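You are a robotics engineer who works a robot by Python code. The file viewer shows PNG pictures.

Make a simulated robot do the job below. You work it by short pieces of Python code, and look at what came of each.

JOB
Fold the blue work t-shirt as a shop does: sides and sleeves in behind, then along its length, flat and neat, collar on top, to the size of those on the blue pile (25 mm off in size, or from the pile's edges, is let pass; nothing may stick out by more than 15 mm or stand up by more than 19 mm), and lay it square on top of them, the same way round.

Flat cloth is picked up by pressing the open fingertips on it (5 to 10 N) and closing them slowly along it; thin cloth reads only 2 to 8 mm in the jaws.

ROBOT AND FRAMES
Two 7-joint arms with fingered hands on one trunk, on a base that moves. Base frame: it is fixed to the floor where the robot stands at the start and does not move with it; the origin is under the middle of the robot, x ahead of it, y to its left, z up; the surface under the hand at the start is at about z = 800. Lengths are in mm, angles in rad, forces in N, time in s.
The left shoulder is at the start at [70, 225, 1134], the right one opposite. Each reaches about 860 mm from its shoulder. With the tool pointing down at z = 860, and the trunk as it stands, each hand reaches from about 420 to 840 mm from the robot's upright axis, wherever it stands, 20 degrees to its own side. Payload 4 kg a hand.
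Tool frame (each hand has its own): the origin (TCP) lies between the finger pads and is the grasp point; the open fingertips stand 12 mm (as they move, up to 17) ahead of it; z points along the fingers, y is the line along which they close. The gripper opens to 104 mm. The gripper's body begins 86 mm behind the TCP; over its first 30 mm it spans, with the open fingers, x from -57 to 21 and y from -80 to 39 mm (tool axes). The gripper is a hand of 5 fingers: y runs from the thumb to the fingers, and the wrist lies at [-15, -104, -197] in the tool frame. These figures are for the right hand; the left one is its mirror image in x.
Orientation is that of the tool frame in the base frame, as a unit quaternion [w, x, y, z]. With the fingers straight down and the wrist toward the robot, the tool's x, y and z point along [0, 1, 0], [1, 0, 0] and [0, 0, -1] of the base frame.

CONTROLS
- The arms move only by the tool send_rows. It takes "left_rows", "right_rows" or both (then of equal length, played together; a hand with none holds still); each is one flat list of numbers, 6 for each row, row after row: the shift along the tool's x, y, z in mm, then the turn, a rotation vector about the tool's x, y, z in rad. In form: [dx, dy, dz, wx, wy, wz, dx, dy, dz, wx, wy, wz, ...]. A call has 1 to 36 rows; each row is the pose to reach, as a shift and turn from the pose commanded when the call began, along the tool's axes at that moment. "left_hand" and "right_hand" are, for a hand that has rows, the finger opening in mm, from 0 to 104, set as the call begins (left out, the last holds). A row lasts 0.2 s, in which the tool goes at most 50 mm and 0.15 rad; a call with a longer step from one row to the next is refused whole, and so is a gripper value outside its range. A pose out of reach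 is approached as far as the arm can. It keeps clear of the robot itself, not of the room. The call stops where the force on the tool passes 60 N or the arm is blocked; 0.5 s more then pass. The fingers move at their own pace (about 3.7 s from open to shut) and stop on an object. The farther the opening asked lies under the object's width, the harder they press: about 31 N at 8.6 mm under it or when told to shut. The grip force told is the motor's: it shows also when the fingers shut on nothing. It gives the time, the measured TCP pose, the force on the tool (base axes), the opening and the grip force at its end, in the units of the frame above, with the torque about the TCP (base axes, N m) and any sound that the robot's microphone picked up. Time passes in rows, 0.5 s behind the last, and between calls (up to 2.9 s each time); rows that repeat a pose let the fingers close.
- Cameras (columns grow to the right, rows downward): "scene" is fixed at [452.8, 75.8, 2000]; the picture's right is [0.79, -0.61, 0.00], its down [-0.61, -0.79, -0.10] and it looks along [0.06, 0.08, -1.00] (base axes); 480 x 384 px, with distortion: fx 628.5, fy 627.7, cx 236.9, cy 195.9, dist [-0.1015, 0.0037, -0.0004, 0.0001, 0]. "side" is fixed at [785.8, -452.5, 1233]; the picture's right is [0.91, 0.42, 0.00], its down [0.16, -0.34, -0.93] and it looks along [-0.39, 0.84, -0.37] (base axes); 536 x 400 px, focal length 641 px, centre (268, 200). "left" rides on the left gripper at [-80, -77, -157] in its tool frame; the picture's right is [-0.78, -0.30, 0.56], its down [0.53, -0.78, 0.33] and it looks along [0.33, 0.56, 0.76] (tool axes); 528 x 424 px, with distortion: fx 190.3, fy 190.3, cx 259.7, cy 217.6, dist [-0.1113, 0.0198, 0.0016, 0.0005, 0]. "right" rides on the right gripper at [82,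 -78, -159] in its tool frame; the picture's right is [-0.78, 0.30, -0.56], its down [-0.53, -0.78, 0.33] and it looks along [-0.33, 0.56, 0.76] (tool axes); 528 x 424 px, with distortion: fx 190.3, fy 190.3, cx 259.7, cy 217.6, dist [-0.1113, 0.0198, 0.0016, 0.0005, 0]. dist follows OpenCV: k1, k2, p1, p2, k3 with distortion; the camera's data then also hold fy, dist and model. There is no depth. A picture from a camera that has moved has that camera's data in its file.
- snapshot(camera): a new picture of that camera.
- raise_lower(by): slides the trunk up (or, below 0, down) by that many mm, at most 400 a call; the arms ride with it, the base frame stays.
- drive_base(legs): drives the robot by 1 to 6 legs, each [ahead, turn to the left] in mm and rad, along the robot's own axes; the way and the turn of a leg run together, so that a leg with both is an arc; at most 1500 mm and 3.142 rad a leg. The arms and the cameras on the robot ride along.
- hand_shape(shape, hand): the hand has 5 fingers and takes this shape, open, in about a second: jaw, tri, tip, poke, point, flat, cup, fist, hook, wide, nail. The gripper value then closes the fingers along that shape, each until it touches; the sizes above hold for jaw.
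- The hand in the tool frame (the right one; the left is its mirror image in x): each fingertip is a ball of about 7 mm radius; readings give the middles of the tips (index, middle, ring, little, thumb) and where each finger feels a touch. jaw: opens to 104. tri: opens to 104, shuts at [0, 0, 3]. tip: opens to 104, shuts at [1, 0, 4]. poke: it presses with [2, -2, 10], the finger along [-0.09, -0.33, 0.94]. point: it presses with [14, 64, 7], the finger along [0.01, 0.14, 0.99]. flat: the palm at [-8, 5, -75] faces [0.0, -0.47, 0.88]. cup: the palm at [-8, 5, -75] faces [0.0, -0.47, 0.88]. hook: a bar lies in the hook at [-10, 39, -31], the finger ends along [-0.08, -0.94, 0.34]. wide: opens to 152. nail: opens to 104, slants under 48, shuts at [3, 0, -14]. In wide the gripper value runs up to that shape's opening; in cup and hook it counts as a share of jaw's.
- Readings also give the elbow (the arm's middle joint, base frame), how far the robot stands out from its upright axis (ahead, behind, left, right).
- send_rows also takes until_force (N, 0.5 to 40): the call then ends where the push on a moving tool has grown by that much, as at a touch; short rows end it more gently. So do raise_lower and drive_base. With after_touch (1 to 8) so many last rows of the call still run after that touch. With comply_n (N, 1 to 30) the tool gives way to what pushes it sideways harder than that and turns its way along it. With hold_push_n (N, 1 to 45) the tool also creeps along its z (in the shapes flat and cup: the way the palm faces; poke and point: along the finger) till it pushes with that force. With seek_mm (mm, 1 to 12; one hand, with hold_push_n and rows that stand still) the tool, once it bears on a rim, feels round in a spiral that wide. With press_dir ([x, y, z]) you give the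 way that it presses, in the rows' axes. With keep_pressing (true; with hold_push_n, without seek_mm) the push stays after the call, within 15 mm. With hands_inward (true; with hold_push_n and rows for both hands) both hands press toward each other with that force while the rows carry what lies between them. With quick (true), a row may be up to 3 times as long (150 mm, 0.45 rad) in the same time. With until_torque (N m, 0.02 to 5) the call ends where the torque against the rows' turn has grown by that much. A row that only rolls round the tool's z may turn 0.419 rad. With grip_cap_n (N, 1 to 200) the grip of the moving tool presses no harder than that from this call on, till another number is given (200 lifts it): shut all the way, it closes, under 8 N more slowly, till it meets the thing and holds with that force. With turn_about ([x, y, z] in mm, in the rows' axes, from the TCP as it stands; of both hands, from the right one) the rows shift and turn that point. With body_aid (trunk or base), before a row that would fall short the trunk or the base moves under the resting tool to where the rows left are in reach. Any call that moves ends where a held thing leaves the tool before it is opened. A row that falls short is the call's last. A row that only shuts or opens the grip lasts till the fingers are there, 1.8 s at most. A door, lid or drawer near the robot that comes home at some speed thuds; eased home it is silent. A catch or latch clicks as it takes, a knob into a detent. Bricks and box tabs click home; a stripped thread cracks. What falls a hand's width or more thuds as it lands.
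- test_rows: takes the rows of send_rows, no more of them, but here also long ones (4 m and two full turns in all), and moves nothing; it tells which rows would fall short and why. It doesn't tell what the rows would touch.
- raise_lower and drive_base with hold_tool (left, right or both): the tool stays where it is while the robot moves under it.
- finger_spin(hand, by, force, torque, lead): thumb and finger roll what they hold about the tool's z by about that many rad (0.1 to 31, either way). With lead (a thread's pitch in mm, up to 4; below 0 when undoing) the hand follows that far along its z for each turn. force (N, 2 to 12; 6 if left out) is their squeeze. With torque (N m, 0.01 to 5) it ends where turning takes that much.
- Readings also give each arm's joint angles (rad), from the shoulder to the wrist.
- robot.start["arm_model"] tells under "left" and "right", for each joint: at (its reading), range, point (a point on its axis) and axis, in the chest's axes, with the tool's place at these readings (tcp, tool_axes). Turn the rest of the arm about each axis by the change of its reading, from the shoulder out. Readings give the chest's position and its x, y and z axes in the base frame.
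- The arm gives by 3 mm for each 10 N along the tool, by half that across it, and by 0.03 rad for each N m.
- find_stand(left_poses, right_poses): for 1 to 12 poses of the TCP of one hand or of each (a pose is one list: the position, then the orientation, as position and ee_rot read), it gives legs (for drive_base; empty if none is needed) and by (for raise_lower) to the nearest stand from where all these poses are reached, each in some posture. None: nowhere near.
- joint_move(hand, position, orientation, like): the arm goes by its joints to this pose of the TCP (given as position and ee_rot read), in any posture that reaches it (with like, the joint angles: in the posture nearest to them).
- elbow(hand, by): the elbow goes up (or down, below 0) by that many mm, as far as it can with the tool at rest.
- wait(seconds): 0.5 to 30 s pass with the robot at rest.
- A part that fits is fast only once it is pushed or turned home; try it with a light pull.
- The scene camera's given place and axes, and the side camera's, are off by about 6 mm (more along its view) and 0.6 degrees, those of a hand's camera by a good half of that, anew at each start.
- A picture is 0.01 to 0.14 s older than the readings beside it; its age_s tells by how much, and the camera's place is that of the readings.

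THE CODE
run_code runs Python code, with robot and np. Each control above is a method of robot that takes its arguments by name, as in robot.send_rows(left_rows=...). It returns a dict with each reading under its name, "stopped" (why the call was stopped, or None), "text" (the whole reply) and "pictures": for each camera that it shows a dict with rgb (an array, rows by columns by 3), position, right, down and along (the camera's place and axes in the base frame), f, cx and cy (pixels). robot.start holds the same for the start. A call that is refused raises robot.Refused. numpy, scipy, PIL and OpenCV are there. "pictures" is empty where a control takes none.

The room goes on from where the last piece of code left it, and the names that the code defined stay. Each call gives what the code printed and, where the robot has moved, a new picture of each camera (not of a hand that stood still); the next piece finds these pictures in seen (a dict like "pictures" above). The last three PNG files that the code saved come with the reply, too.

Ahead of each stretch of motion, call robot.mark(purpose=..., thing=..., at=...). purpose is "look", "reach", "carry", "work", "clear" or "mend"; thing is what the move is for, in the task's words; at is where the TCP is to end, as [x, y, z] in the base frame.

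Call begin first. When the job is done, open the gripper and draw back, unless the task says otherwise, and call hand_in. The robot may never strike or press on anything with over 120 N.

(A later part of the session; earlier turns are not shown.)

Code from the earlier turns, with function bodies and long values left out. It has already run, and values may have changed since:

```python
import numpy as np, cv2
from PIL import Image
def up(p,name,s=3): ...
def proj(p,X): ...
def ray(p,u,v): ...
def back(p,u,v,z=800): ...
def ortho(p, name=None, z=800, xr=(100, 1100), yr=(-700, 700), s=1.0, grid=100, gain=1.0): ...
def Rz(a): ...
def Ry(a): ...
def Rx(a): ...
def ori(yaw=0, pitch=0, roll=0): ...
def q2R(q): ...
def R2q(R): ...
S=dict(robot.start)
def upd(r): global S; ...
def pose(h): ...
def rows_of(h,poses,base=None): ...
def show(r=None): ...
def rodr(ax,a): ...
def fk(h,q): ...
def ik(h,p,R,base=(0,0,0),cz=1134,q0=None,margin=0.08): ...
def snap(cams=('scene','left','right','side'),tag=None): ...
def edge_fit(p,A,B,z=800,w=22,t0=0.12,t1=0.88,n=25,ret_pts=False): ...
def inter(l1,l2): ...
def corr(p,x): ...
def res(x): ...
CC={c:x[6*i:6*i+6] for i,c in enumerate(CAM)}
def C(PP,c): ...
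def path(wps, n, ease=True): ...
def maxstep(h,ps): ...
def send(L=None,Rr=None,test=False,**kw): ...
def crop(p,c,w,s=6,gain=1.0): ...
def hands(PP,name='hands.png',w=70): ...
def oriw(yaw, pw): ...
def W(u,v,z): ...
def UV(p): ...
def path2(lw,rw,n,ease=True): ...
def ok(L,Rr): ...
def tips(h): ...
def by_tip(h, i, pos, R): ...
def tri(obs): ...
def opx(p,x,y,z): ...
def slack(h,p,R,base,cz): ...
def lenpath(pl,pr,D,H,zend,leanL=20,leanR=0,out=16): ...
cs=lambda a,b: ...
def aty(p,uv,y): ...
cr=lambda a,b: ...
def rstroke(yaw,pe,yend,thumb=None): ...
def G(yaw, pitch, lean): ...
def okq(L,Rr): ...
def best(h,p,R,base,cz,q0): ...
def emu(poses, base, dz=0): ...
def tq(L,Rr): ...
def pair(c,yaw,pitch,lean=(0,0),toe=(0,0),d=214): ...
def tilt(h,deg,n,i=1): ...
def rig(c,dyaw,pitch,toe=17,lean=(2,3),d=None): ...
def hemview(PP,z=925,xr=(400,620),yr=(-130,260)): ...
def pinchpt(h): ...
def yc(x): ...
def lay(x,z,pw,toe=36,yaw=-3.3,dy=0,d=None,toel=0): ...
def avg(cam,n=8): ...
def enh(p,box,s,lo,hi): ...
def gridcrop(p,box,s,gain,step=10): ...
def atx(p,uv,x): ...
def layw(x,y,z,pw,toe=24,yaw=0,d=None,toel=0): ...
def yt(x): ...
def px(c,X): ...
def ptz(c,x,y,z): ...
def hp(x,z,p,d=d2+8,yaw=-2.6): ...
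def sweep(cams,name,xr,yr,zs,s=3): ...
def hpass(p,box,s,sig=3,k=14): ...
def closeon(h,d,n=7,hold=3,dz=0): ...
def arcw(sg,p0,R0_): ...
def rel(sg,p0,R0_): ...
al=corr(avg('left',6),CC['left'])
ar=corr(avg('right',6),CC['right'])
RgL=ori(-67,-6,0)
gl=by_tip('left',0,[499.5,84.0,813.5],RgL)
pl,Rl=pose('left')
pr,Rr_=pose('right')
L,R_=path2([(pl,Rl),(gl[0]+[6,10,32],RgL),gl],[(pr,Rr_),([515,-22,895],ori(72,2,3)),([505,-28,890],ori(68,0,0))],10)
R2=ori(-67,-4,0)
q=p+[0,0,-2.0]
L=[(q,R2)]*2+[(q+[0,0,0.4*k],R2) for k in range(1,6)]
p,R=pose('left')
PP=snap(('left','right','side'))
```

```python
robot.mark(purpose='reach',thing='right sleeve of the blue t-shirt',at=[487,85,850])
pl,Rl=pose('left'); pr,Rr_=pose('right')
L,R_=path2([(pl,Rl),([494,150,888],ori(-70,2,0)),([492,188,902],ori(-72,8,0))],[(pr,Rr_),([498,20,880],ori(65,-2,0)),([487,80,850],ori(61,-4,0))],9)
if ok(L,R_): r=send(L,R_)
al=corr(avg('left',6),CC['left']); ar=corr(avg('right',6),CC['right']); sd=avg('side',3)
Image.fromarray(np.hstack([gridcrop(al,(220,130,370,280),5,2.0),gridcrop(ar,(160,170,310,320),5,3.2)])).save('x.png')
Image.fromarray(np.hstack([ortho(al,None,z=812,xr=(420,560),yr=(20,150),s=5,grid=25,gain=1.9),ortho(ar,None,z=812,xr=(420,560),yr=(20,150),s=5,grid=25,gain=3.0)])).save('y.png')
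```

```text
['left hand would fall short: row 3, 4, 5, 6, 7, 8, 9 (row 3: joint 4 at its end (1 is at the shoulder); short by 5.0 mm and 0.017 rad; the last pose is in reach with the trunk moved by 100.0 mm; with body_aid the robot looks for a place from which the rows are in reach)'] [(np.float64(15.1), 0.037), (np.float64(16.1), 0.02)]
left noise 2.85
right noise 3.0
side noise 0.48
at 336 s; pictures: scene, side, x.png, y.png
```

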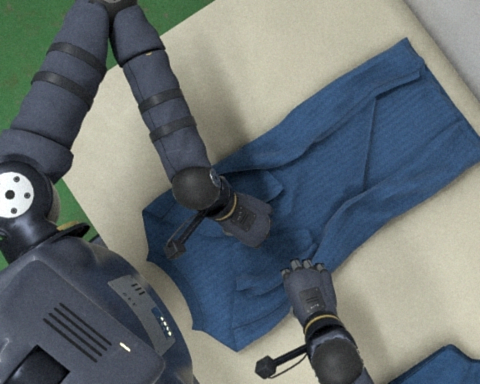

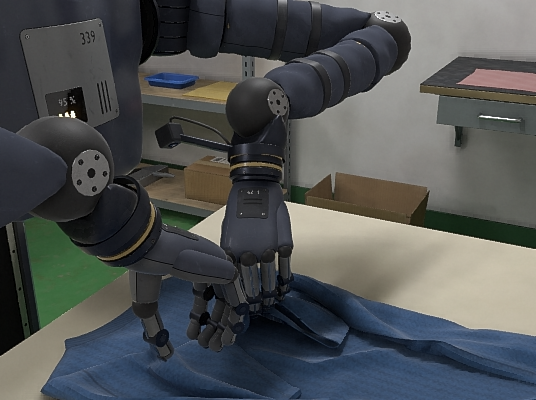

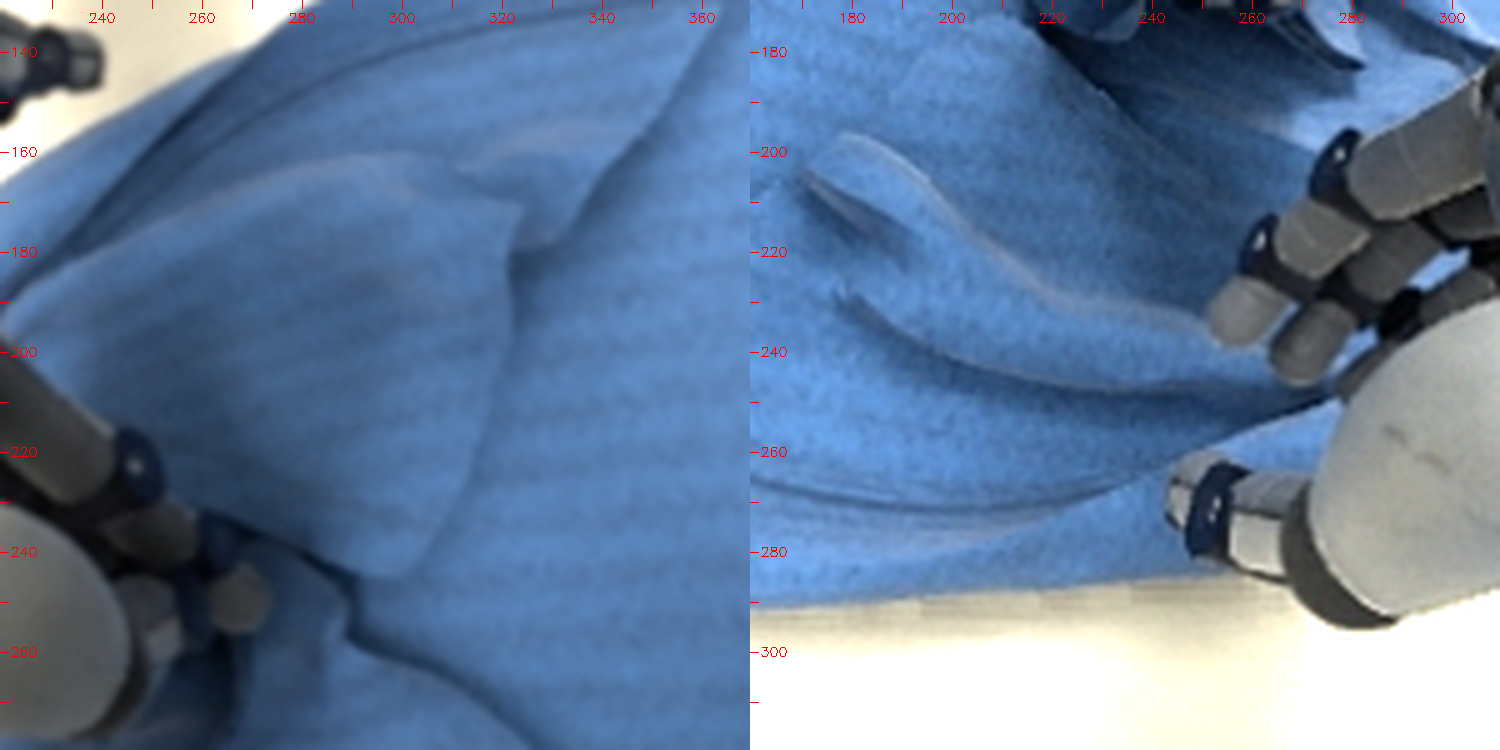

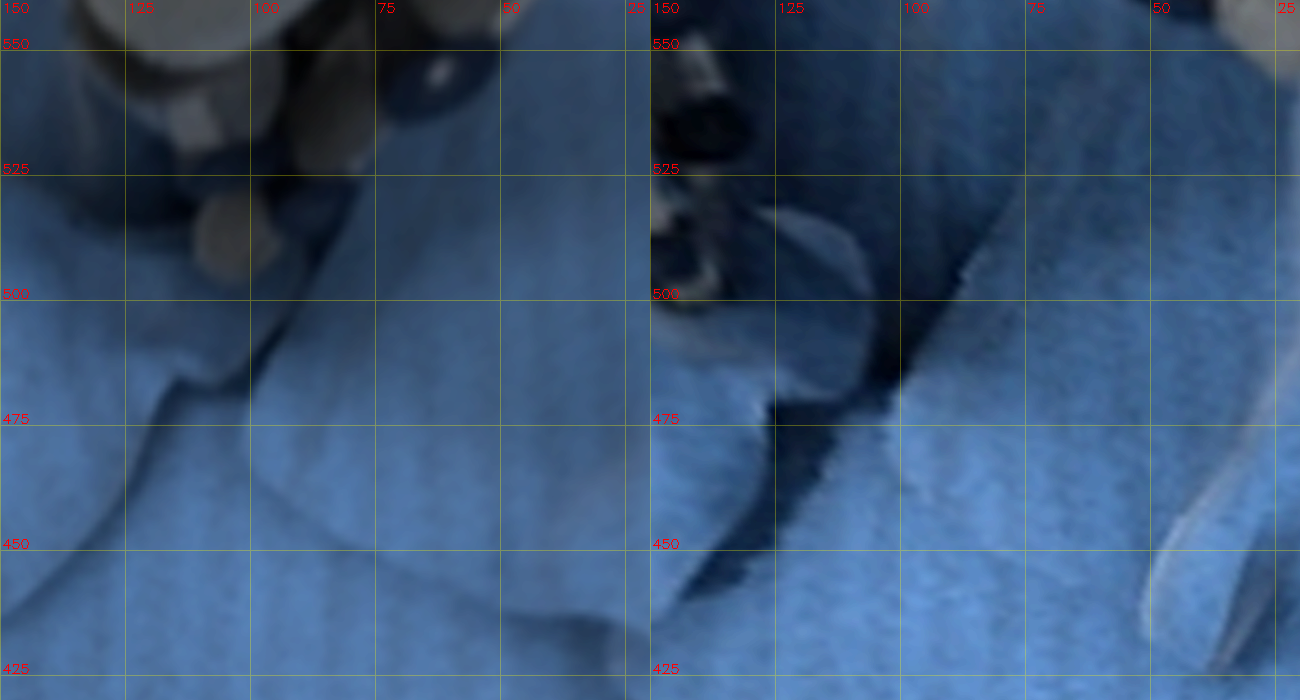

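```python
r=upd(robot.raise_lower(by=130,hold_tool='both')); show(r)
pl,Rl=pose('left'); pr,Rr_=pose('right')
L,R_=path2([(pl,Rl),([494,150,888],ori(-70,2,0)),([492,188,902],ori(-72,8,0))],[(pr,Rr_),([498,20,880],ori(65,-2,0)),([482,82,845],ori(61,-4,0))],9)
if ok(L,R_): r=send(L,R_)
al=corr(avg('left',6),CC['left']); ar=corr(avg('right',6),CC['right']); sd=avg('side',3)
Image.fromarray(np.hstack([gridcrop(al,(220,110,370,260),5,2.0),gridcrop(ar,(160,170,310,320),5,3.2)])).save('x.png')
Image.fromarray(np.hstack([ortho(al,None,z=810,xr=(420,560),yr=(20,150),s=5,grid=25,gain=1.9),ortho(ar,None,z=810,xr=(420,560),yr=(20,150),s=5,grid=25,gain=3.0)])).save('y.png')
```

```text
stopped: None t 338.6 base [183.3, 101.3, -0.034] chest [185.4, 99.1, 1269.8]
left [496.7, 112.6, 848.6] ypr [-66.9  -4.2   0. ] F [-1.2, -1.4, 0.5] w 0.0 gf 31.1 elbow [511.0, 497.0, 1141.0]
right [505.4, -28.1, 889.0] ypr [68.3 -0.2  0.2] F [-0.4, -1.2, 0.7] w 21.5 gf 0.1 elbow [407.0, -410.0, 1201.0]
['every row is in reach'] [(np.float64(15.6), 0.038), (np.float64(16.8), 0.021)]
stopped: None t 340.8 base [183.3, 101.3, -0.034] chest [185.4, 99.5, 1270.7]
left [492.2, 188.9, 901.8] ypr [-72.3   8.2  -0.3] F [0.2, -0.2, -1.6] w 0.0 gf 30.8 elbow [427.0, 601.0, 1206.0]
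right [482.3, 82.5, 845.3] ypr [61.2 -3.9  0.1] F [-1.5, -1.2, 0.8] w 21.5 gf 0.1 elbow [467.0, -310.0, 1103.0]
left noise 3.42
right noise 3.31
side noise 0.49
at 341 s; pictures: scene, right, left, side, x.png, y.png
```

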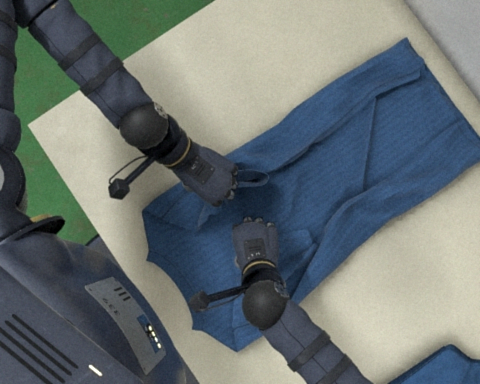

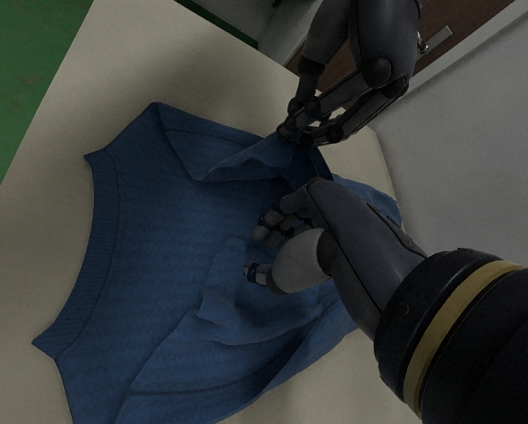

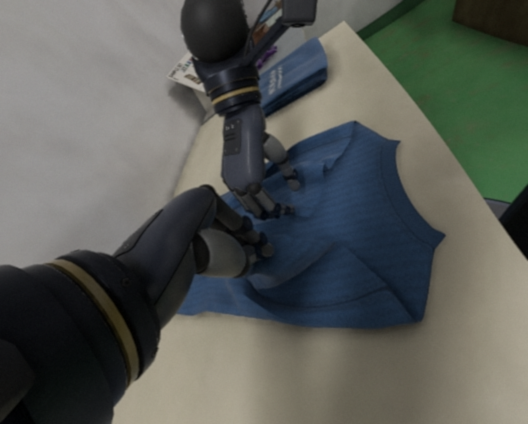

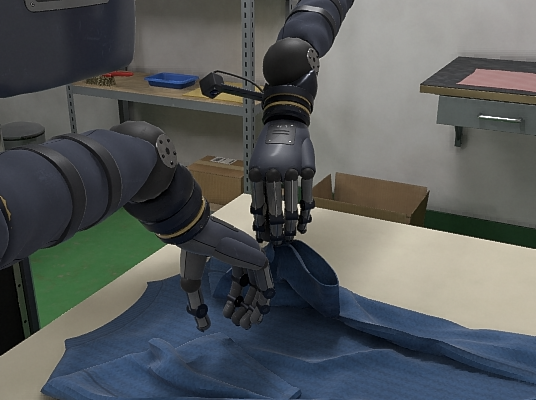

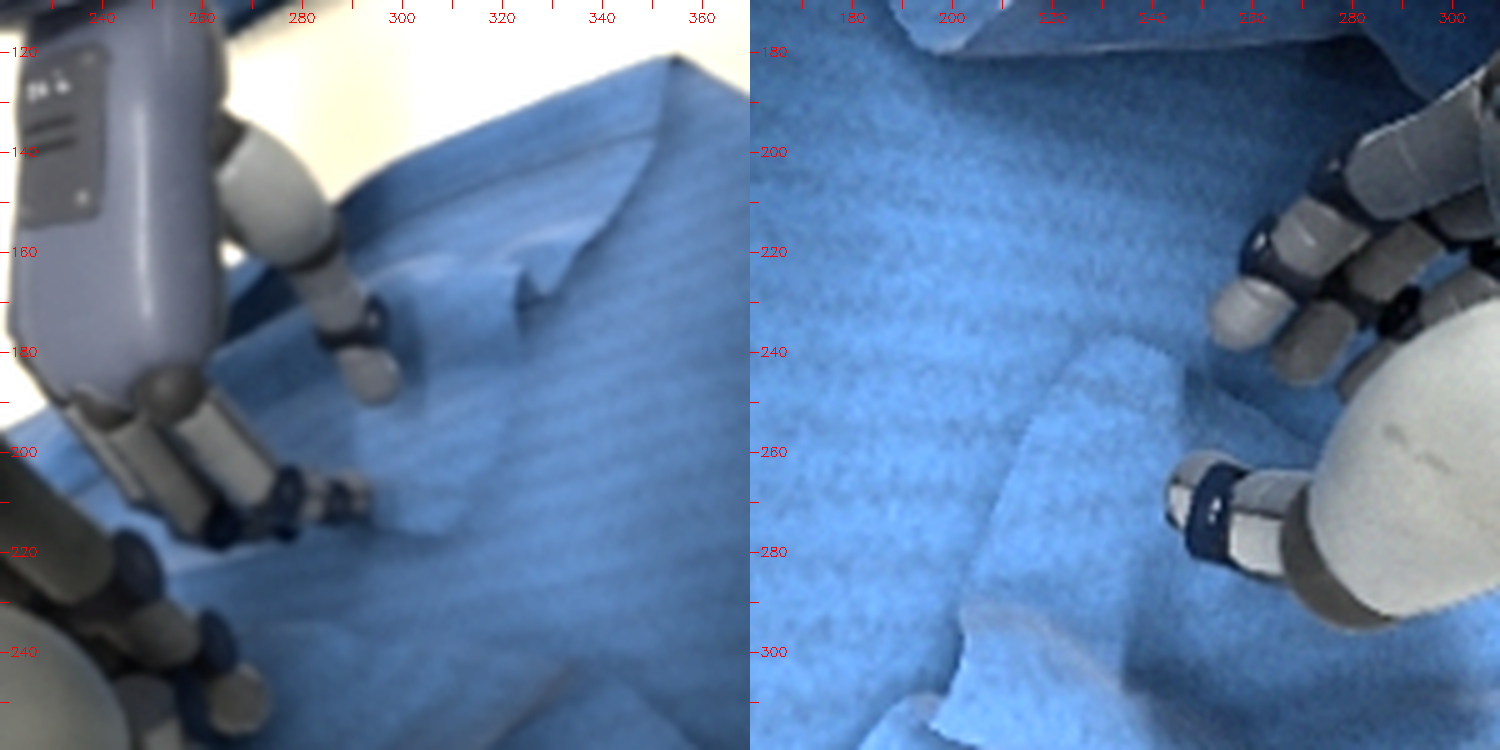

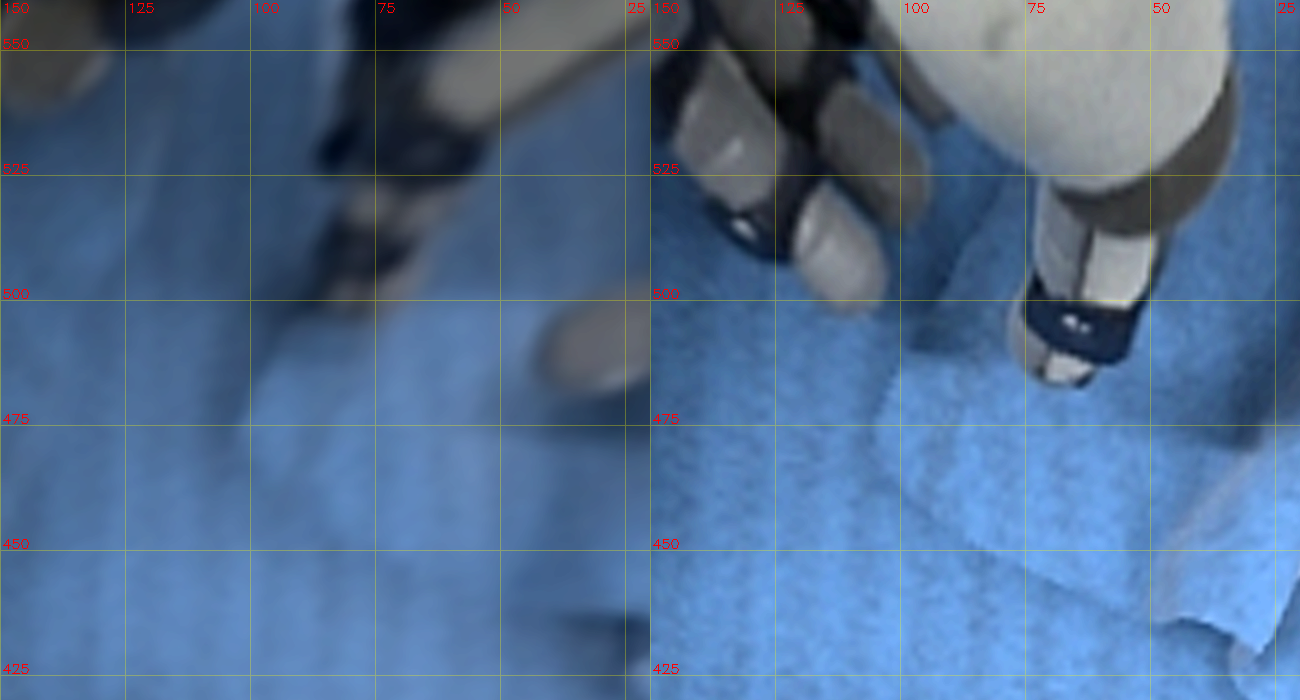

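```python
RgR=ori(62,-2.5,0)
gr=by_tip('right',0,[484,108.0,811.0],RgR)
print(np.round(gr[0]+np.array(S['right_fingertips'])@gr[1].T,1).tolist())
pr,Rr_=pose('right')
r=send(None,path([(pr,Rr_),(gr[0]+[0,0,10],RgR),gr],5)+[gr])
print(tips('right'))
PP=snap(('left','right'))
a=np.hstack([crop(PP['left'],(280,200),50,6,1.8),crop(PP['right'],(245,255),50,6,3.0)])
q=gr[0]
r=send(None,[(q,RgR)]*3+[(q+[0,0,0.4*k],RgR) for k in range(1,5)],right_hand=0)
p,R=pose('right')
r=send(None,path([(p,R),(p+[-3,-10,28],R)],5))
PP=snap(('left','right','side'))
Image.fromarray(np.vstack([a,np.hstack([crop(PP['left'],(280,200),50,6,1.8),crop(PP['right'],(245,255),50,6,3.0)])])).save('x.png')
Image.fromarray(crop(PP['side'],(245,330),70,6,2.0)).save('y.png')
```

```text
[[484.0, 108.0, 811.0], [499.8, 102.1, 809.9], [513.2, 93.5, 814.4], [528.1, 88.5, 827.2], [472.7, 72.9, 813.0]]
stopped: None t 342.2 base [183.3, 101.3, -0.034] chest [185.4, 99.3, 1270.7]
left [492.1, 188.5, 901.8] ypr [-72.3   8.1  -0.4] F [0.3, -0.2, -1.5] w 0.0 gf 31.1 elbow [428.0, 601.0, 1206.0]
right [481.7, 89.3, 815.5] ypr [61.6 -2.9 -0.1] F [-0.9, 1.2, 0.4] w 21.5 gf 0.0 elbow [459.0, -303.0, 1086.0]
[[484.2 107.3 811.1]
 [499.9 101.2 810. ]
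 [513.3  92.7 814.6]
 [528.2  87.6 827.4]
 [472.6  72.2 813.4]]
stopped: None t 344.6 base [183.3, 101.3, -0.034] chest [185.4, 99.3, 1270.7]
left [492.1, 188.6, 901.8] ypr [-72.3   8.1  -0.4] F [0.2, -0.3, -1.3] w 0.0 gf 30.8 elbow [428.0, 601.0, 1206.0]
right [481.1, 90.2, 816.9] ypr [62.1 -2.4 -0.2] F [-0.6, 2.3, 0.4] w 0.0 gf 30.9 elbow [459.0, -304.0, 1087.0]
stopped: None t 346.0 base [183.3, 101.3, -0.034] chest [185.5, 99.2, 1269.5]
left [492.1, 188.4, 901.8] ypr [-72.3   8.2  -0.3] F [0.3, -0.3, -1.4] w 0.0 gf 31.4 elbow [428.0, 601.0, 1205.0]
right [478.2, 80.6, 844.7] ypr [62.2 -2.3  0.3] F [0.6, 0.3, -1.3] w 0.0 gf 30.9 elbow [462.0, -317.0, 1103.0]
at 347 s; pictures: scene, right, side, x.png, y.png
```

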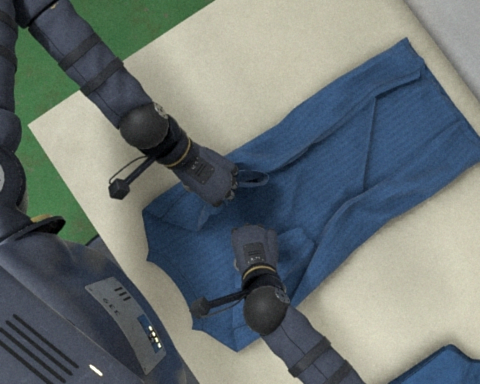

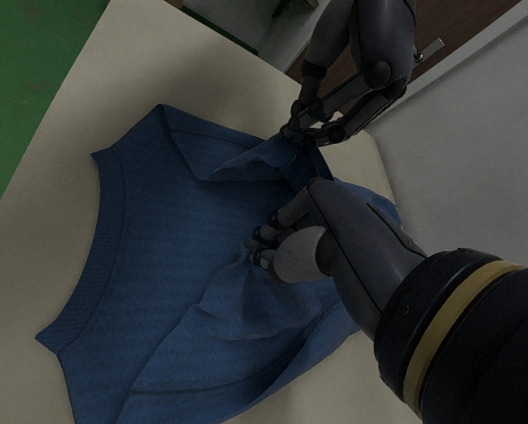

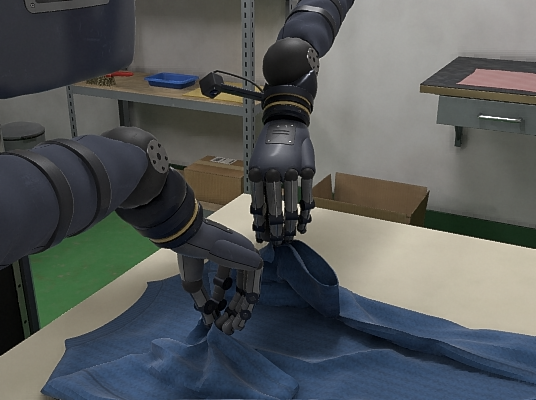

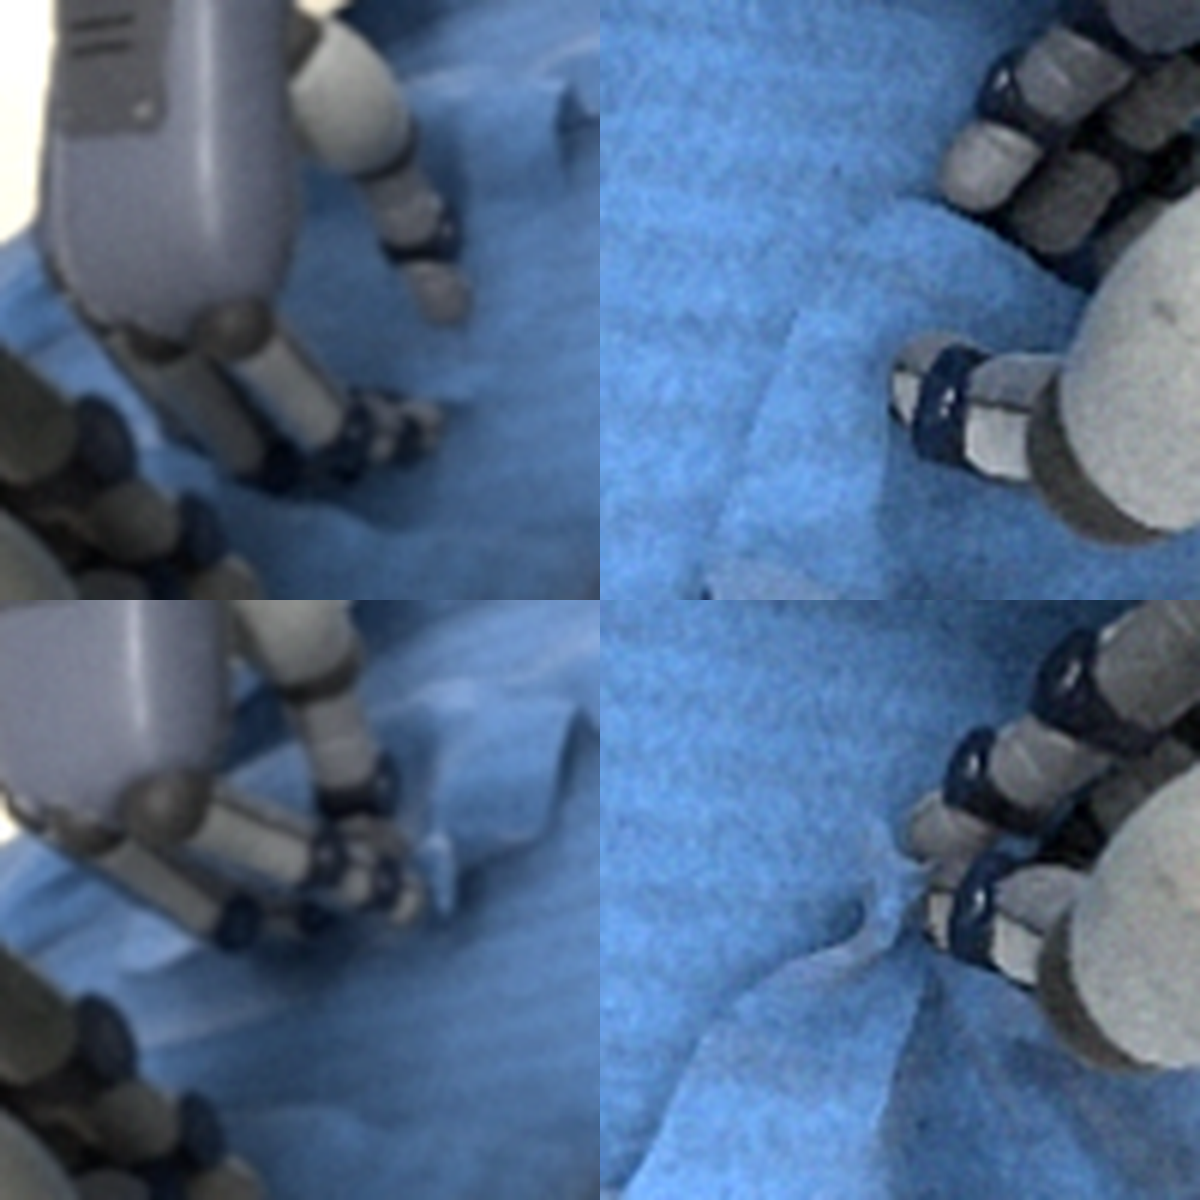

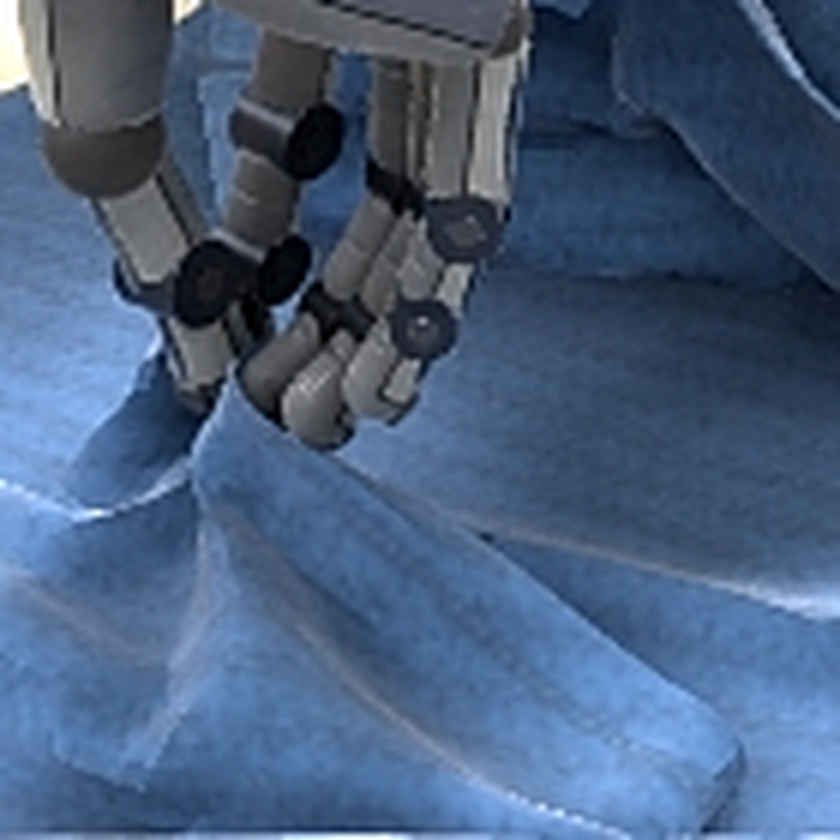

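```python
robot.mark(purpose='work',thing='left sleeve of the blue t-shirt',at=[516,38,832])
pl,Rl=pose('left'); pr,Rr_=pose('right')
L,R_=path2([(pl,Rl),([497,160,900],ori(-72,12,0)),([506,95,880],ori(-70,18,0)),([516,38,832],ori(-68,24,0))],[(pr,Rr_),([474,40,880],ori(66,10,0)),([470,-5,902],ori(70,20,0)),([470,-22,908],ori(72,24,0))],15)
if ok(L,R_): r=send(L,R_)
al=corr(avg('left',6),CC['left']); ar=corr(avg('right',6),CC['right']); asn=corr(avg('scene',6),CC['scene'])
ortho(asn,'o.png',z=812,xr=(250,1050),yr=(-200,400),s=1.4,grid=100,gain=1.4)
Image.fromarray(np.vstack([ortho(al,None,z=813,xr=(300,680),yr=(-90,290),s=2,grid=50,gain=1.9),ortho(ar,None,z=813,xr=(300,680),yr=(-90,290),s=2,grid=50,gain=3.0)])).save('y.png')
```

```text
['every row is in reach'] [(np.float64(18.2), 0.026), (np.float64(13.6), 0.057)]
stopped: None t 350.9 base [183.3, 101.3, -0.034] chest [185.5, 99.3, 1269.6]
left [516.7, 38.4, 832.2] ypr [-68.1  24.2   0.3] F [0.2, 2.2, -0.3] w 0.0 gf 30.8 elbow [426.0, 505.0, 1049.0]
right [469.8, -22.0, 907.6] ypr [72.  23.8 -0.4] F [-0.7, -1.2, -1.8] w 0.0 gf 31.2 elbow [333.0, -441.0, 1207.0]
left noise 1.98
right noise 2.51
scene noise 2.26
at 351 s; pictures: scene, right, left, side, o.png, y.png
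```

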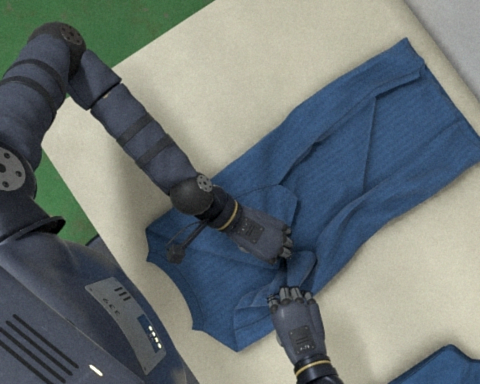

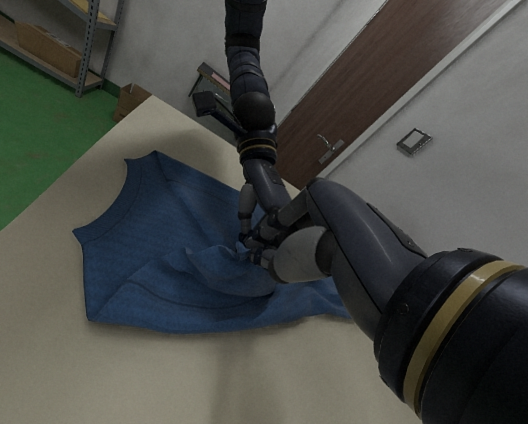

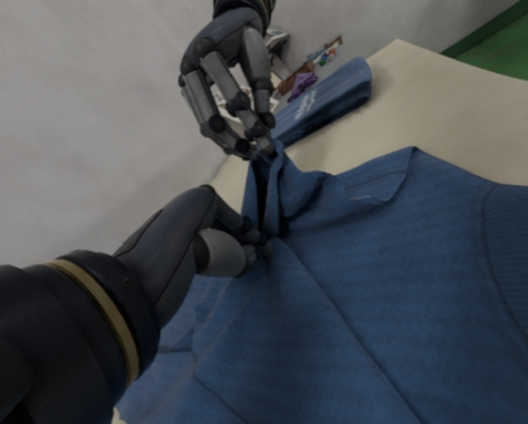

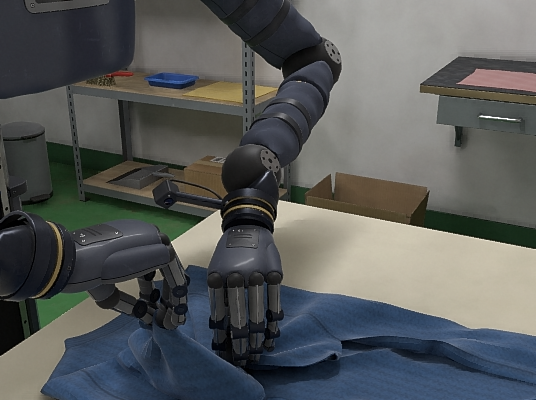

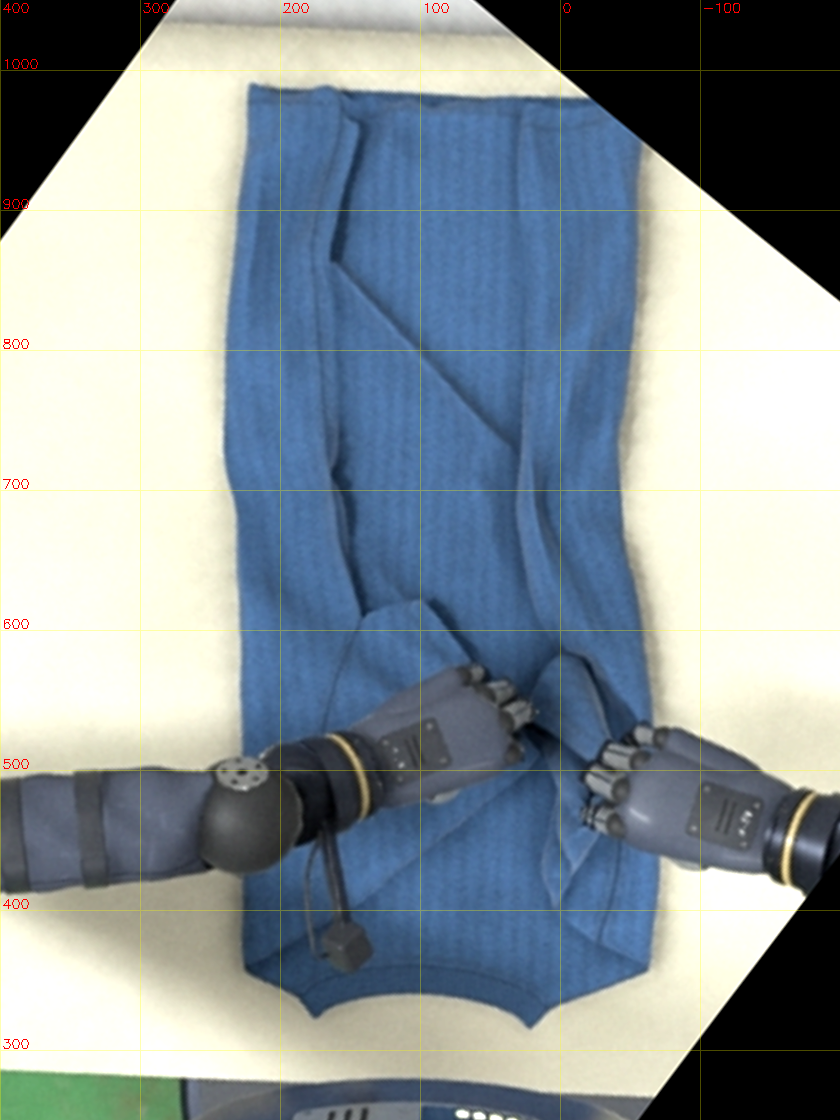

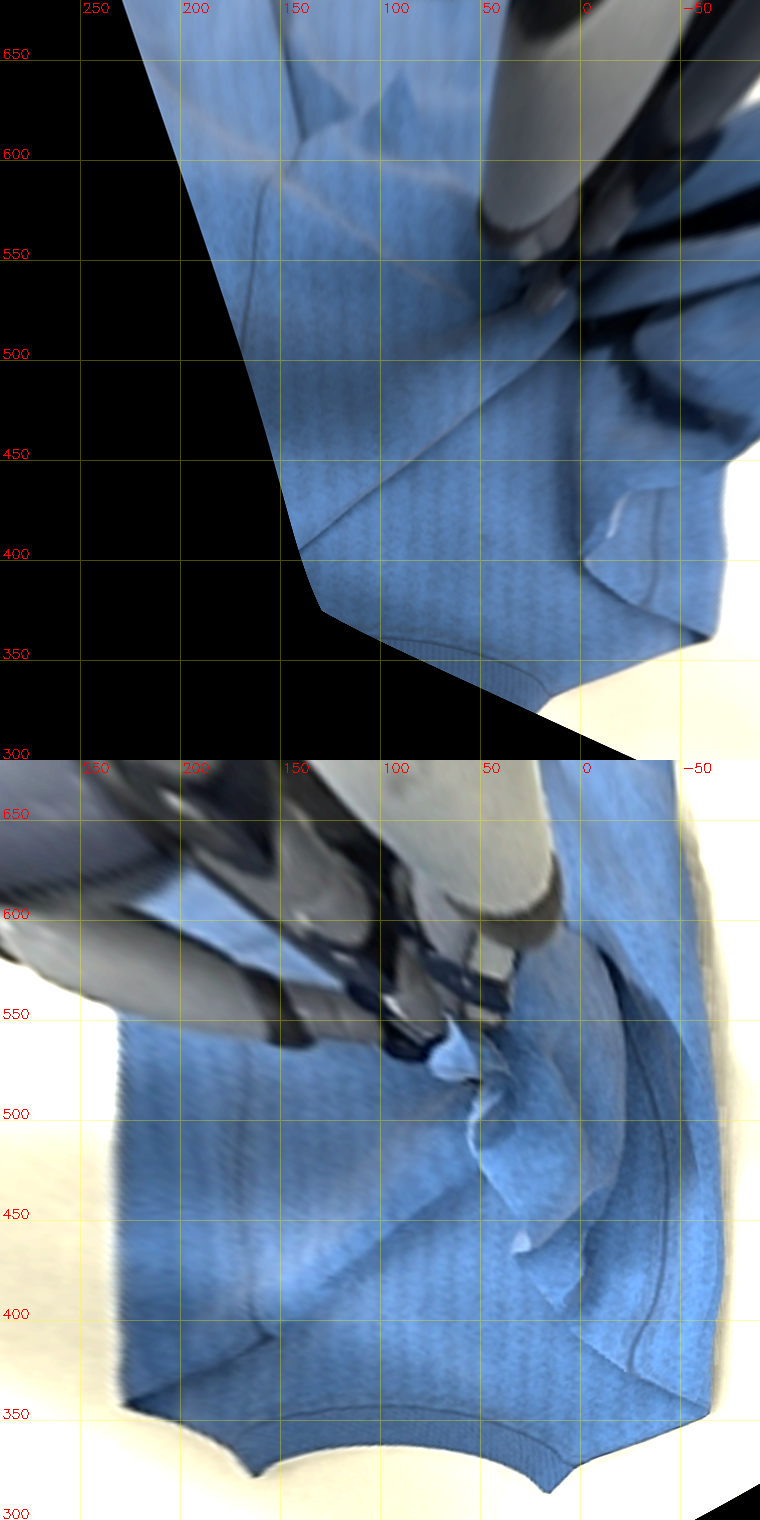

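```python
pl,Rl=pose('left'); pr,Rr_=pose('right')
L,R_=path2([(pl,Rl),([517,36,819],ori(-68,22,0))],[(pr,Rr_),([478,-26,944],ori(72,22,0))],5)
if ok(L,R_): r=send(L,R_)
pl,Rl=pose('left'); pr,Rr_=pose('right')
u=np.array([np.cos(np.radians(-68)),np.sin(np.radians(-68)),0])
L1=path([(pl,Rl),(pl+4*u+[0,0,3],ori(-68,24,0)),(pl+16*u+[0,0,6],ori(-68,26,0))],6,ease=False)
L2=path([L1[-1],(pl+12*u+[0,0,34],ori(-68,26,0)),([520,130,900],ori(-66,18,0)),([560,300,930],ori(-50,8,0))],11)
robot.mark(purpose='clear',thing='left sleeve of the blue t-shirt',at=[560,300,930])
if ok(L1+L2,None): r=send(L1+L2,None,left_hand=22)
al=corr(avg('left',6),CC['left']); ar=corr(avg('right',6),CC['right']); asn=corr(avg('scene',6),CC['scene'])
ortho(asn,'o.png',z=812,xr=(250,1050),yr=(-200,400),s=1.4,grid=100,gain=1.4)
Image.fromarray(gridcrop(al,(200,80,450,330),4,1.9,step=20)).save('y.png')
```

```text
['every row is in reach'] [(np.float64(3.3), 0.009), (np.float64(9.3), 0.008)]
stopped: None t 352.4 base [183.3, 101.3, -0.034] chest [185.4, 99.0, 1269.6]
left [517.6, 35.9, 819.4] ypr [-68.1  21.8   0.3] F [1.9, 0.0, 2.1] w 0.0 gf 30.3 elbow [434.0, 497.0, 1048.0]
right [478.2, -27.2, 944.6] ypr [72.  22.6  0.3] F [-0.1, -0.4, -1.5] w 0.0 gf 30.9 elbow [347.0, -443.0, 1251.0]
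['every row is in reach'] [(np.float64(40.0), 0.066)]
stopped: None t 356.5 base [183.3, 101.3, -0.034] chest [185.2, 99.5, 1270.2]
left [559.0, 300.4, 928.6] ypr [-49.7   8.2  -0.4] F [0.4, -1.4, -0.6] w 21.5 gf 0.0 elbow [329.0, 644.0, 1241.0]
right [478.0, -26.8, 944.6] ypr [72.  22.6  0.3] F [-0.3, -0.7, -1.4] w 0.0 gf 30.7 elbow [348.0, -443.0, 1251.0]
left noise 3.53
right noise 4.38
scene noise 2.26
at 357 s; pictures: scene, right, left, side, o.png, y.png
```

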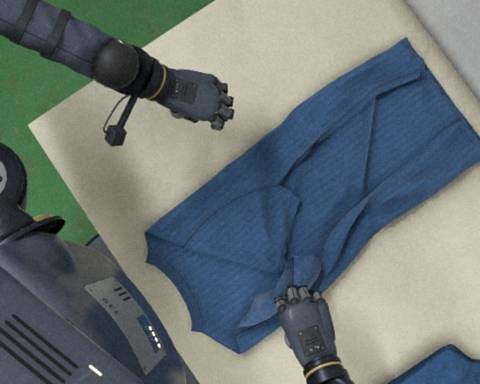

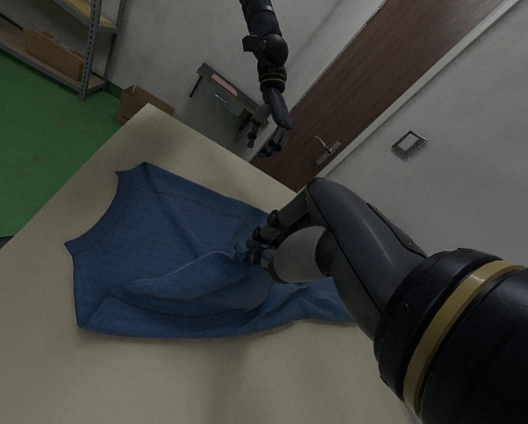

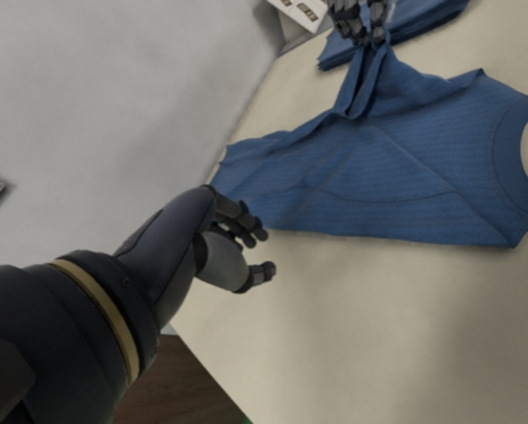

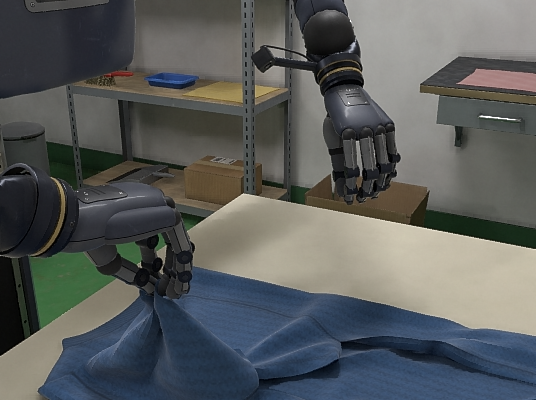

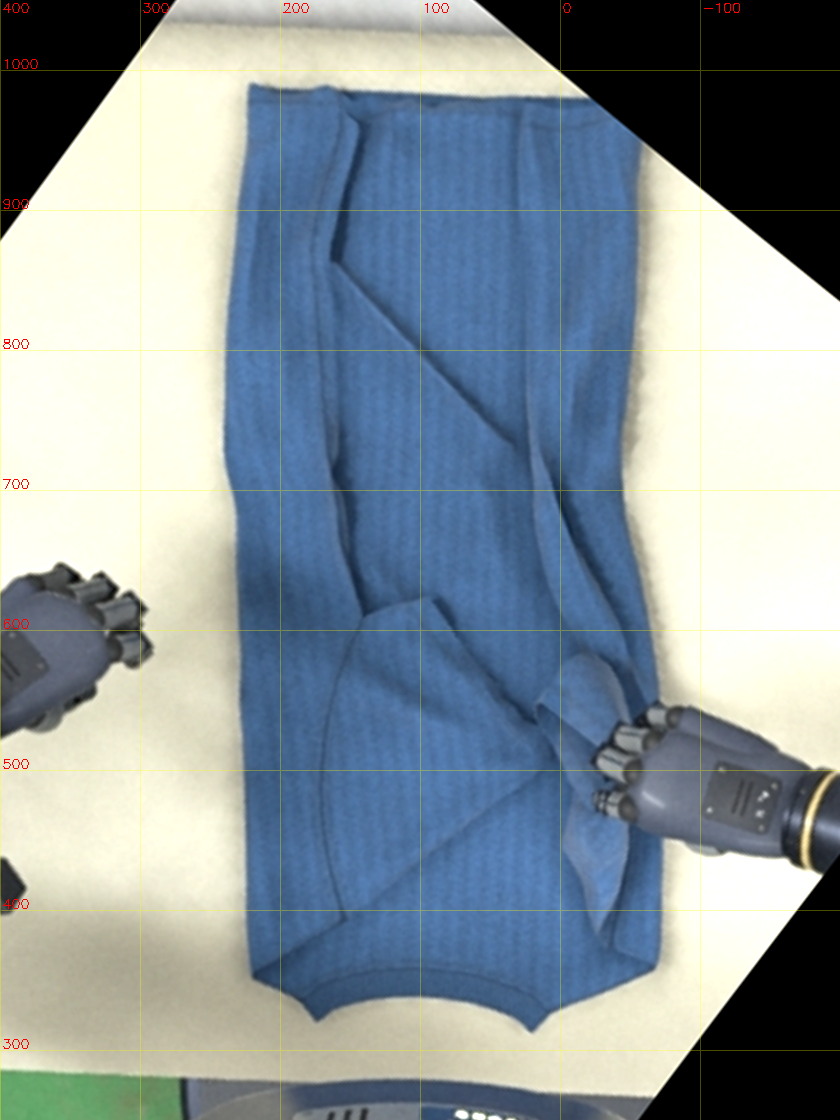

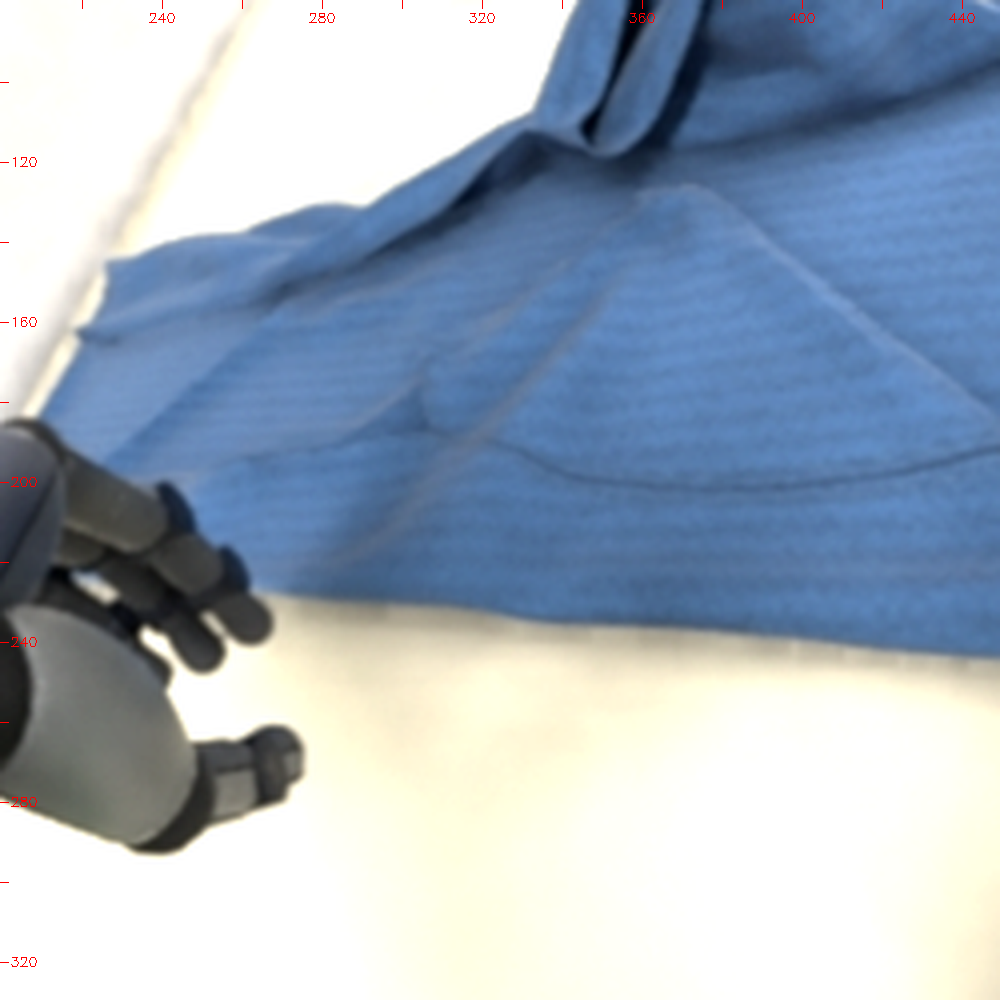

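```python
robot.mark(purpose='work',thing='right sleeve of the blue t-shirt',at=[506,160,834])
pr,Rr_=pose('right')
R_=path([(pr,Rr_),([486,35,950],ori(70,22,0)),([497,108,910],ori(67,22,0)),([503,146,862],ori(65,22,0)),([506,158,834],ori(64,22,0))],15)
if ok(None,R_): r=send(None,R_)
al=corr(avg('left',6),CC['left']); ar=corr(avg('right',6),CC['right']); asn=corr(avg('scene',6),CC['scene'])
ortho(asn,'o.png',z=812,xr=(250,1050),yr=(-200,400),s=1.4,grid=100,gain=1.4)
Image.fromarray(gridcrop(al,(200,80,528,330),3,1.9,step=20)).save('y.png')
```

```text
['every row is in reach'] [(np.float64(21.1), 0.012)]
stopped: None t 360.0 base [183.3, 101.3, -0.034] chest [185.4, 99.4, 1269.5]
left [558.9, 300.0, 928.6] ypr [-49.7   8.2  -0.3] F [0.2, -0.5, -0.2] w 21.5 gf 0.0 elbow [329.0, 644.0, 1240.0]
right [505.9, 157.5, 833.0] ypr [64.2 21.4 -0.2] F [2.3, -0.8, -0.4] w 0.0 gf 30.6 elbow [422.0, -303.0, 1049.0]
left noise 4.89
right noise 2.53
scene noise 2.25
at 360 s; pictures: scene, right, side, o.png, y.png
```

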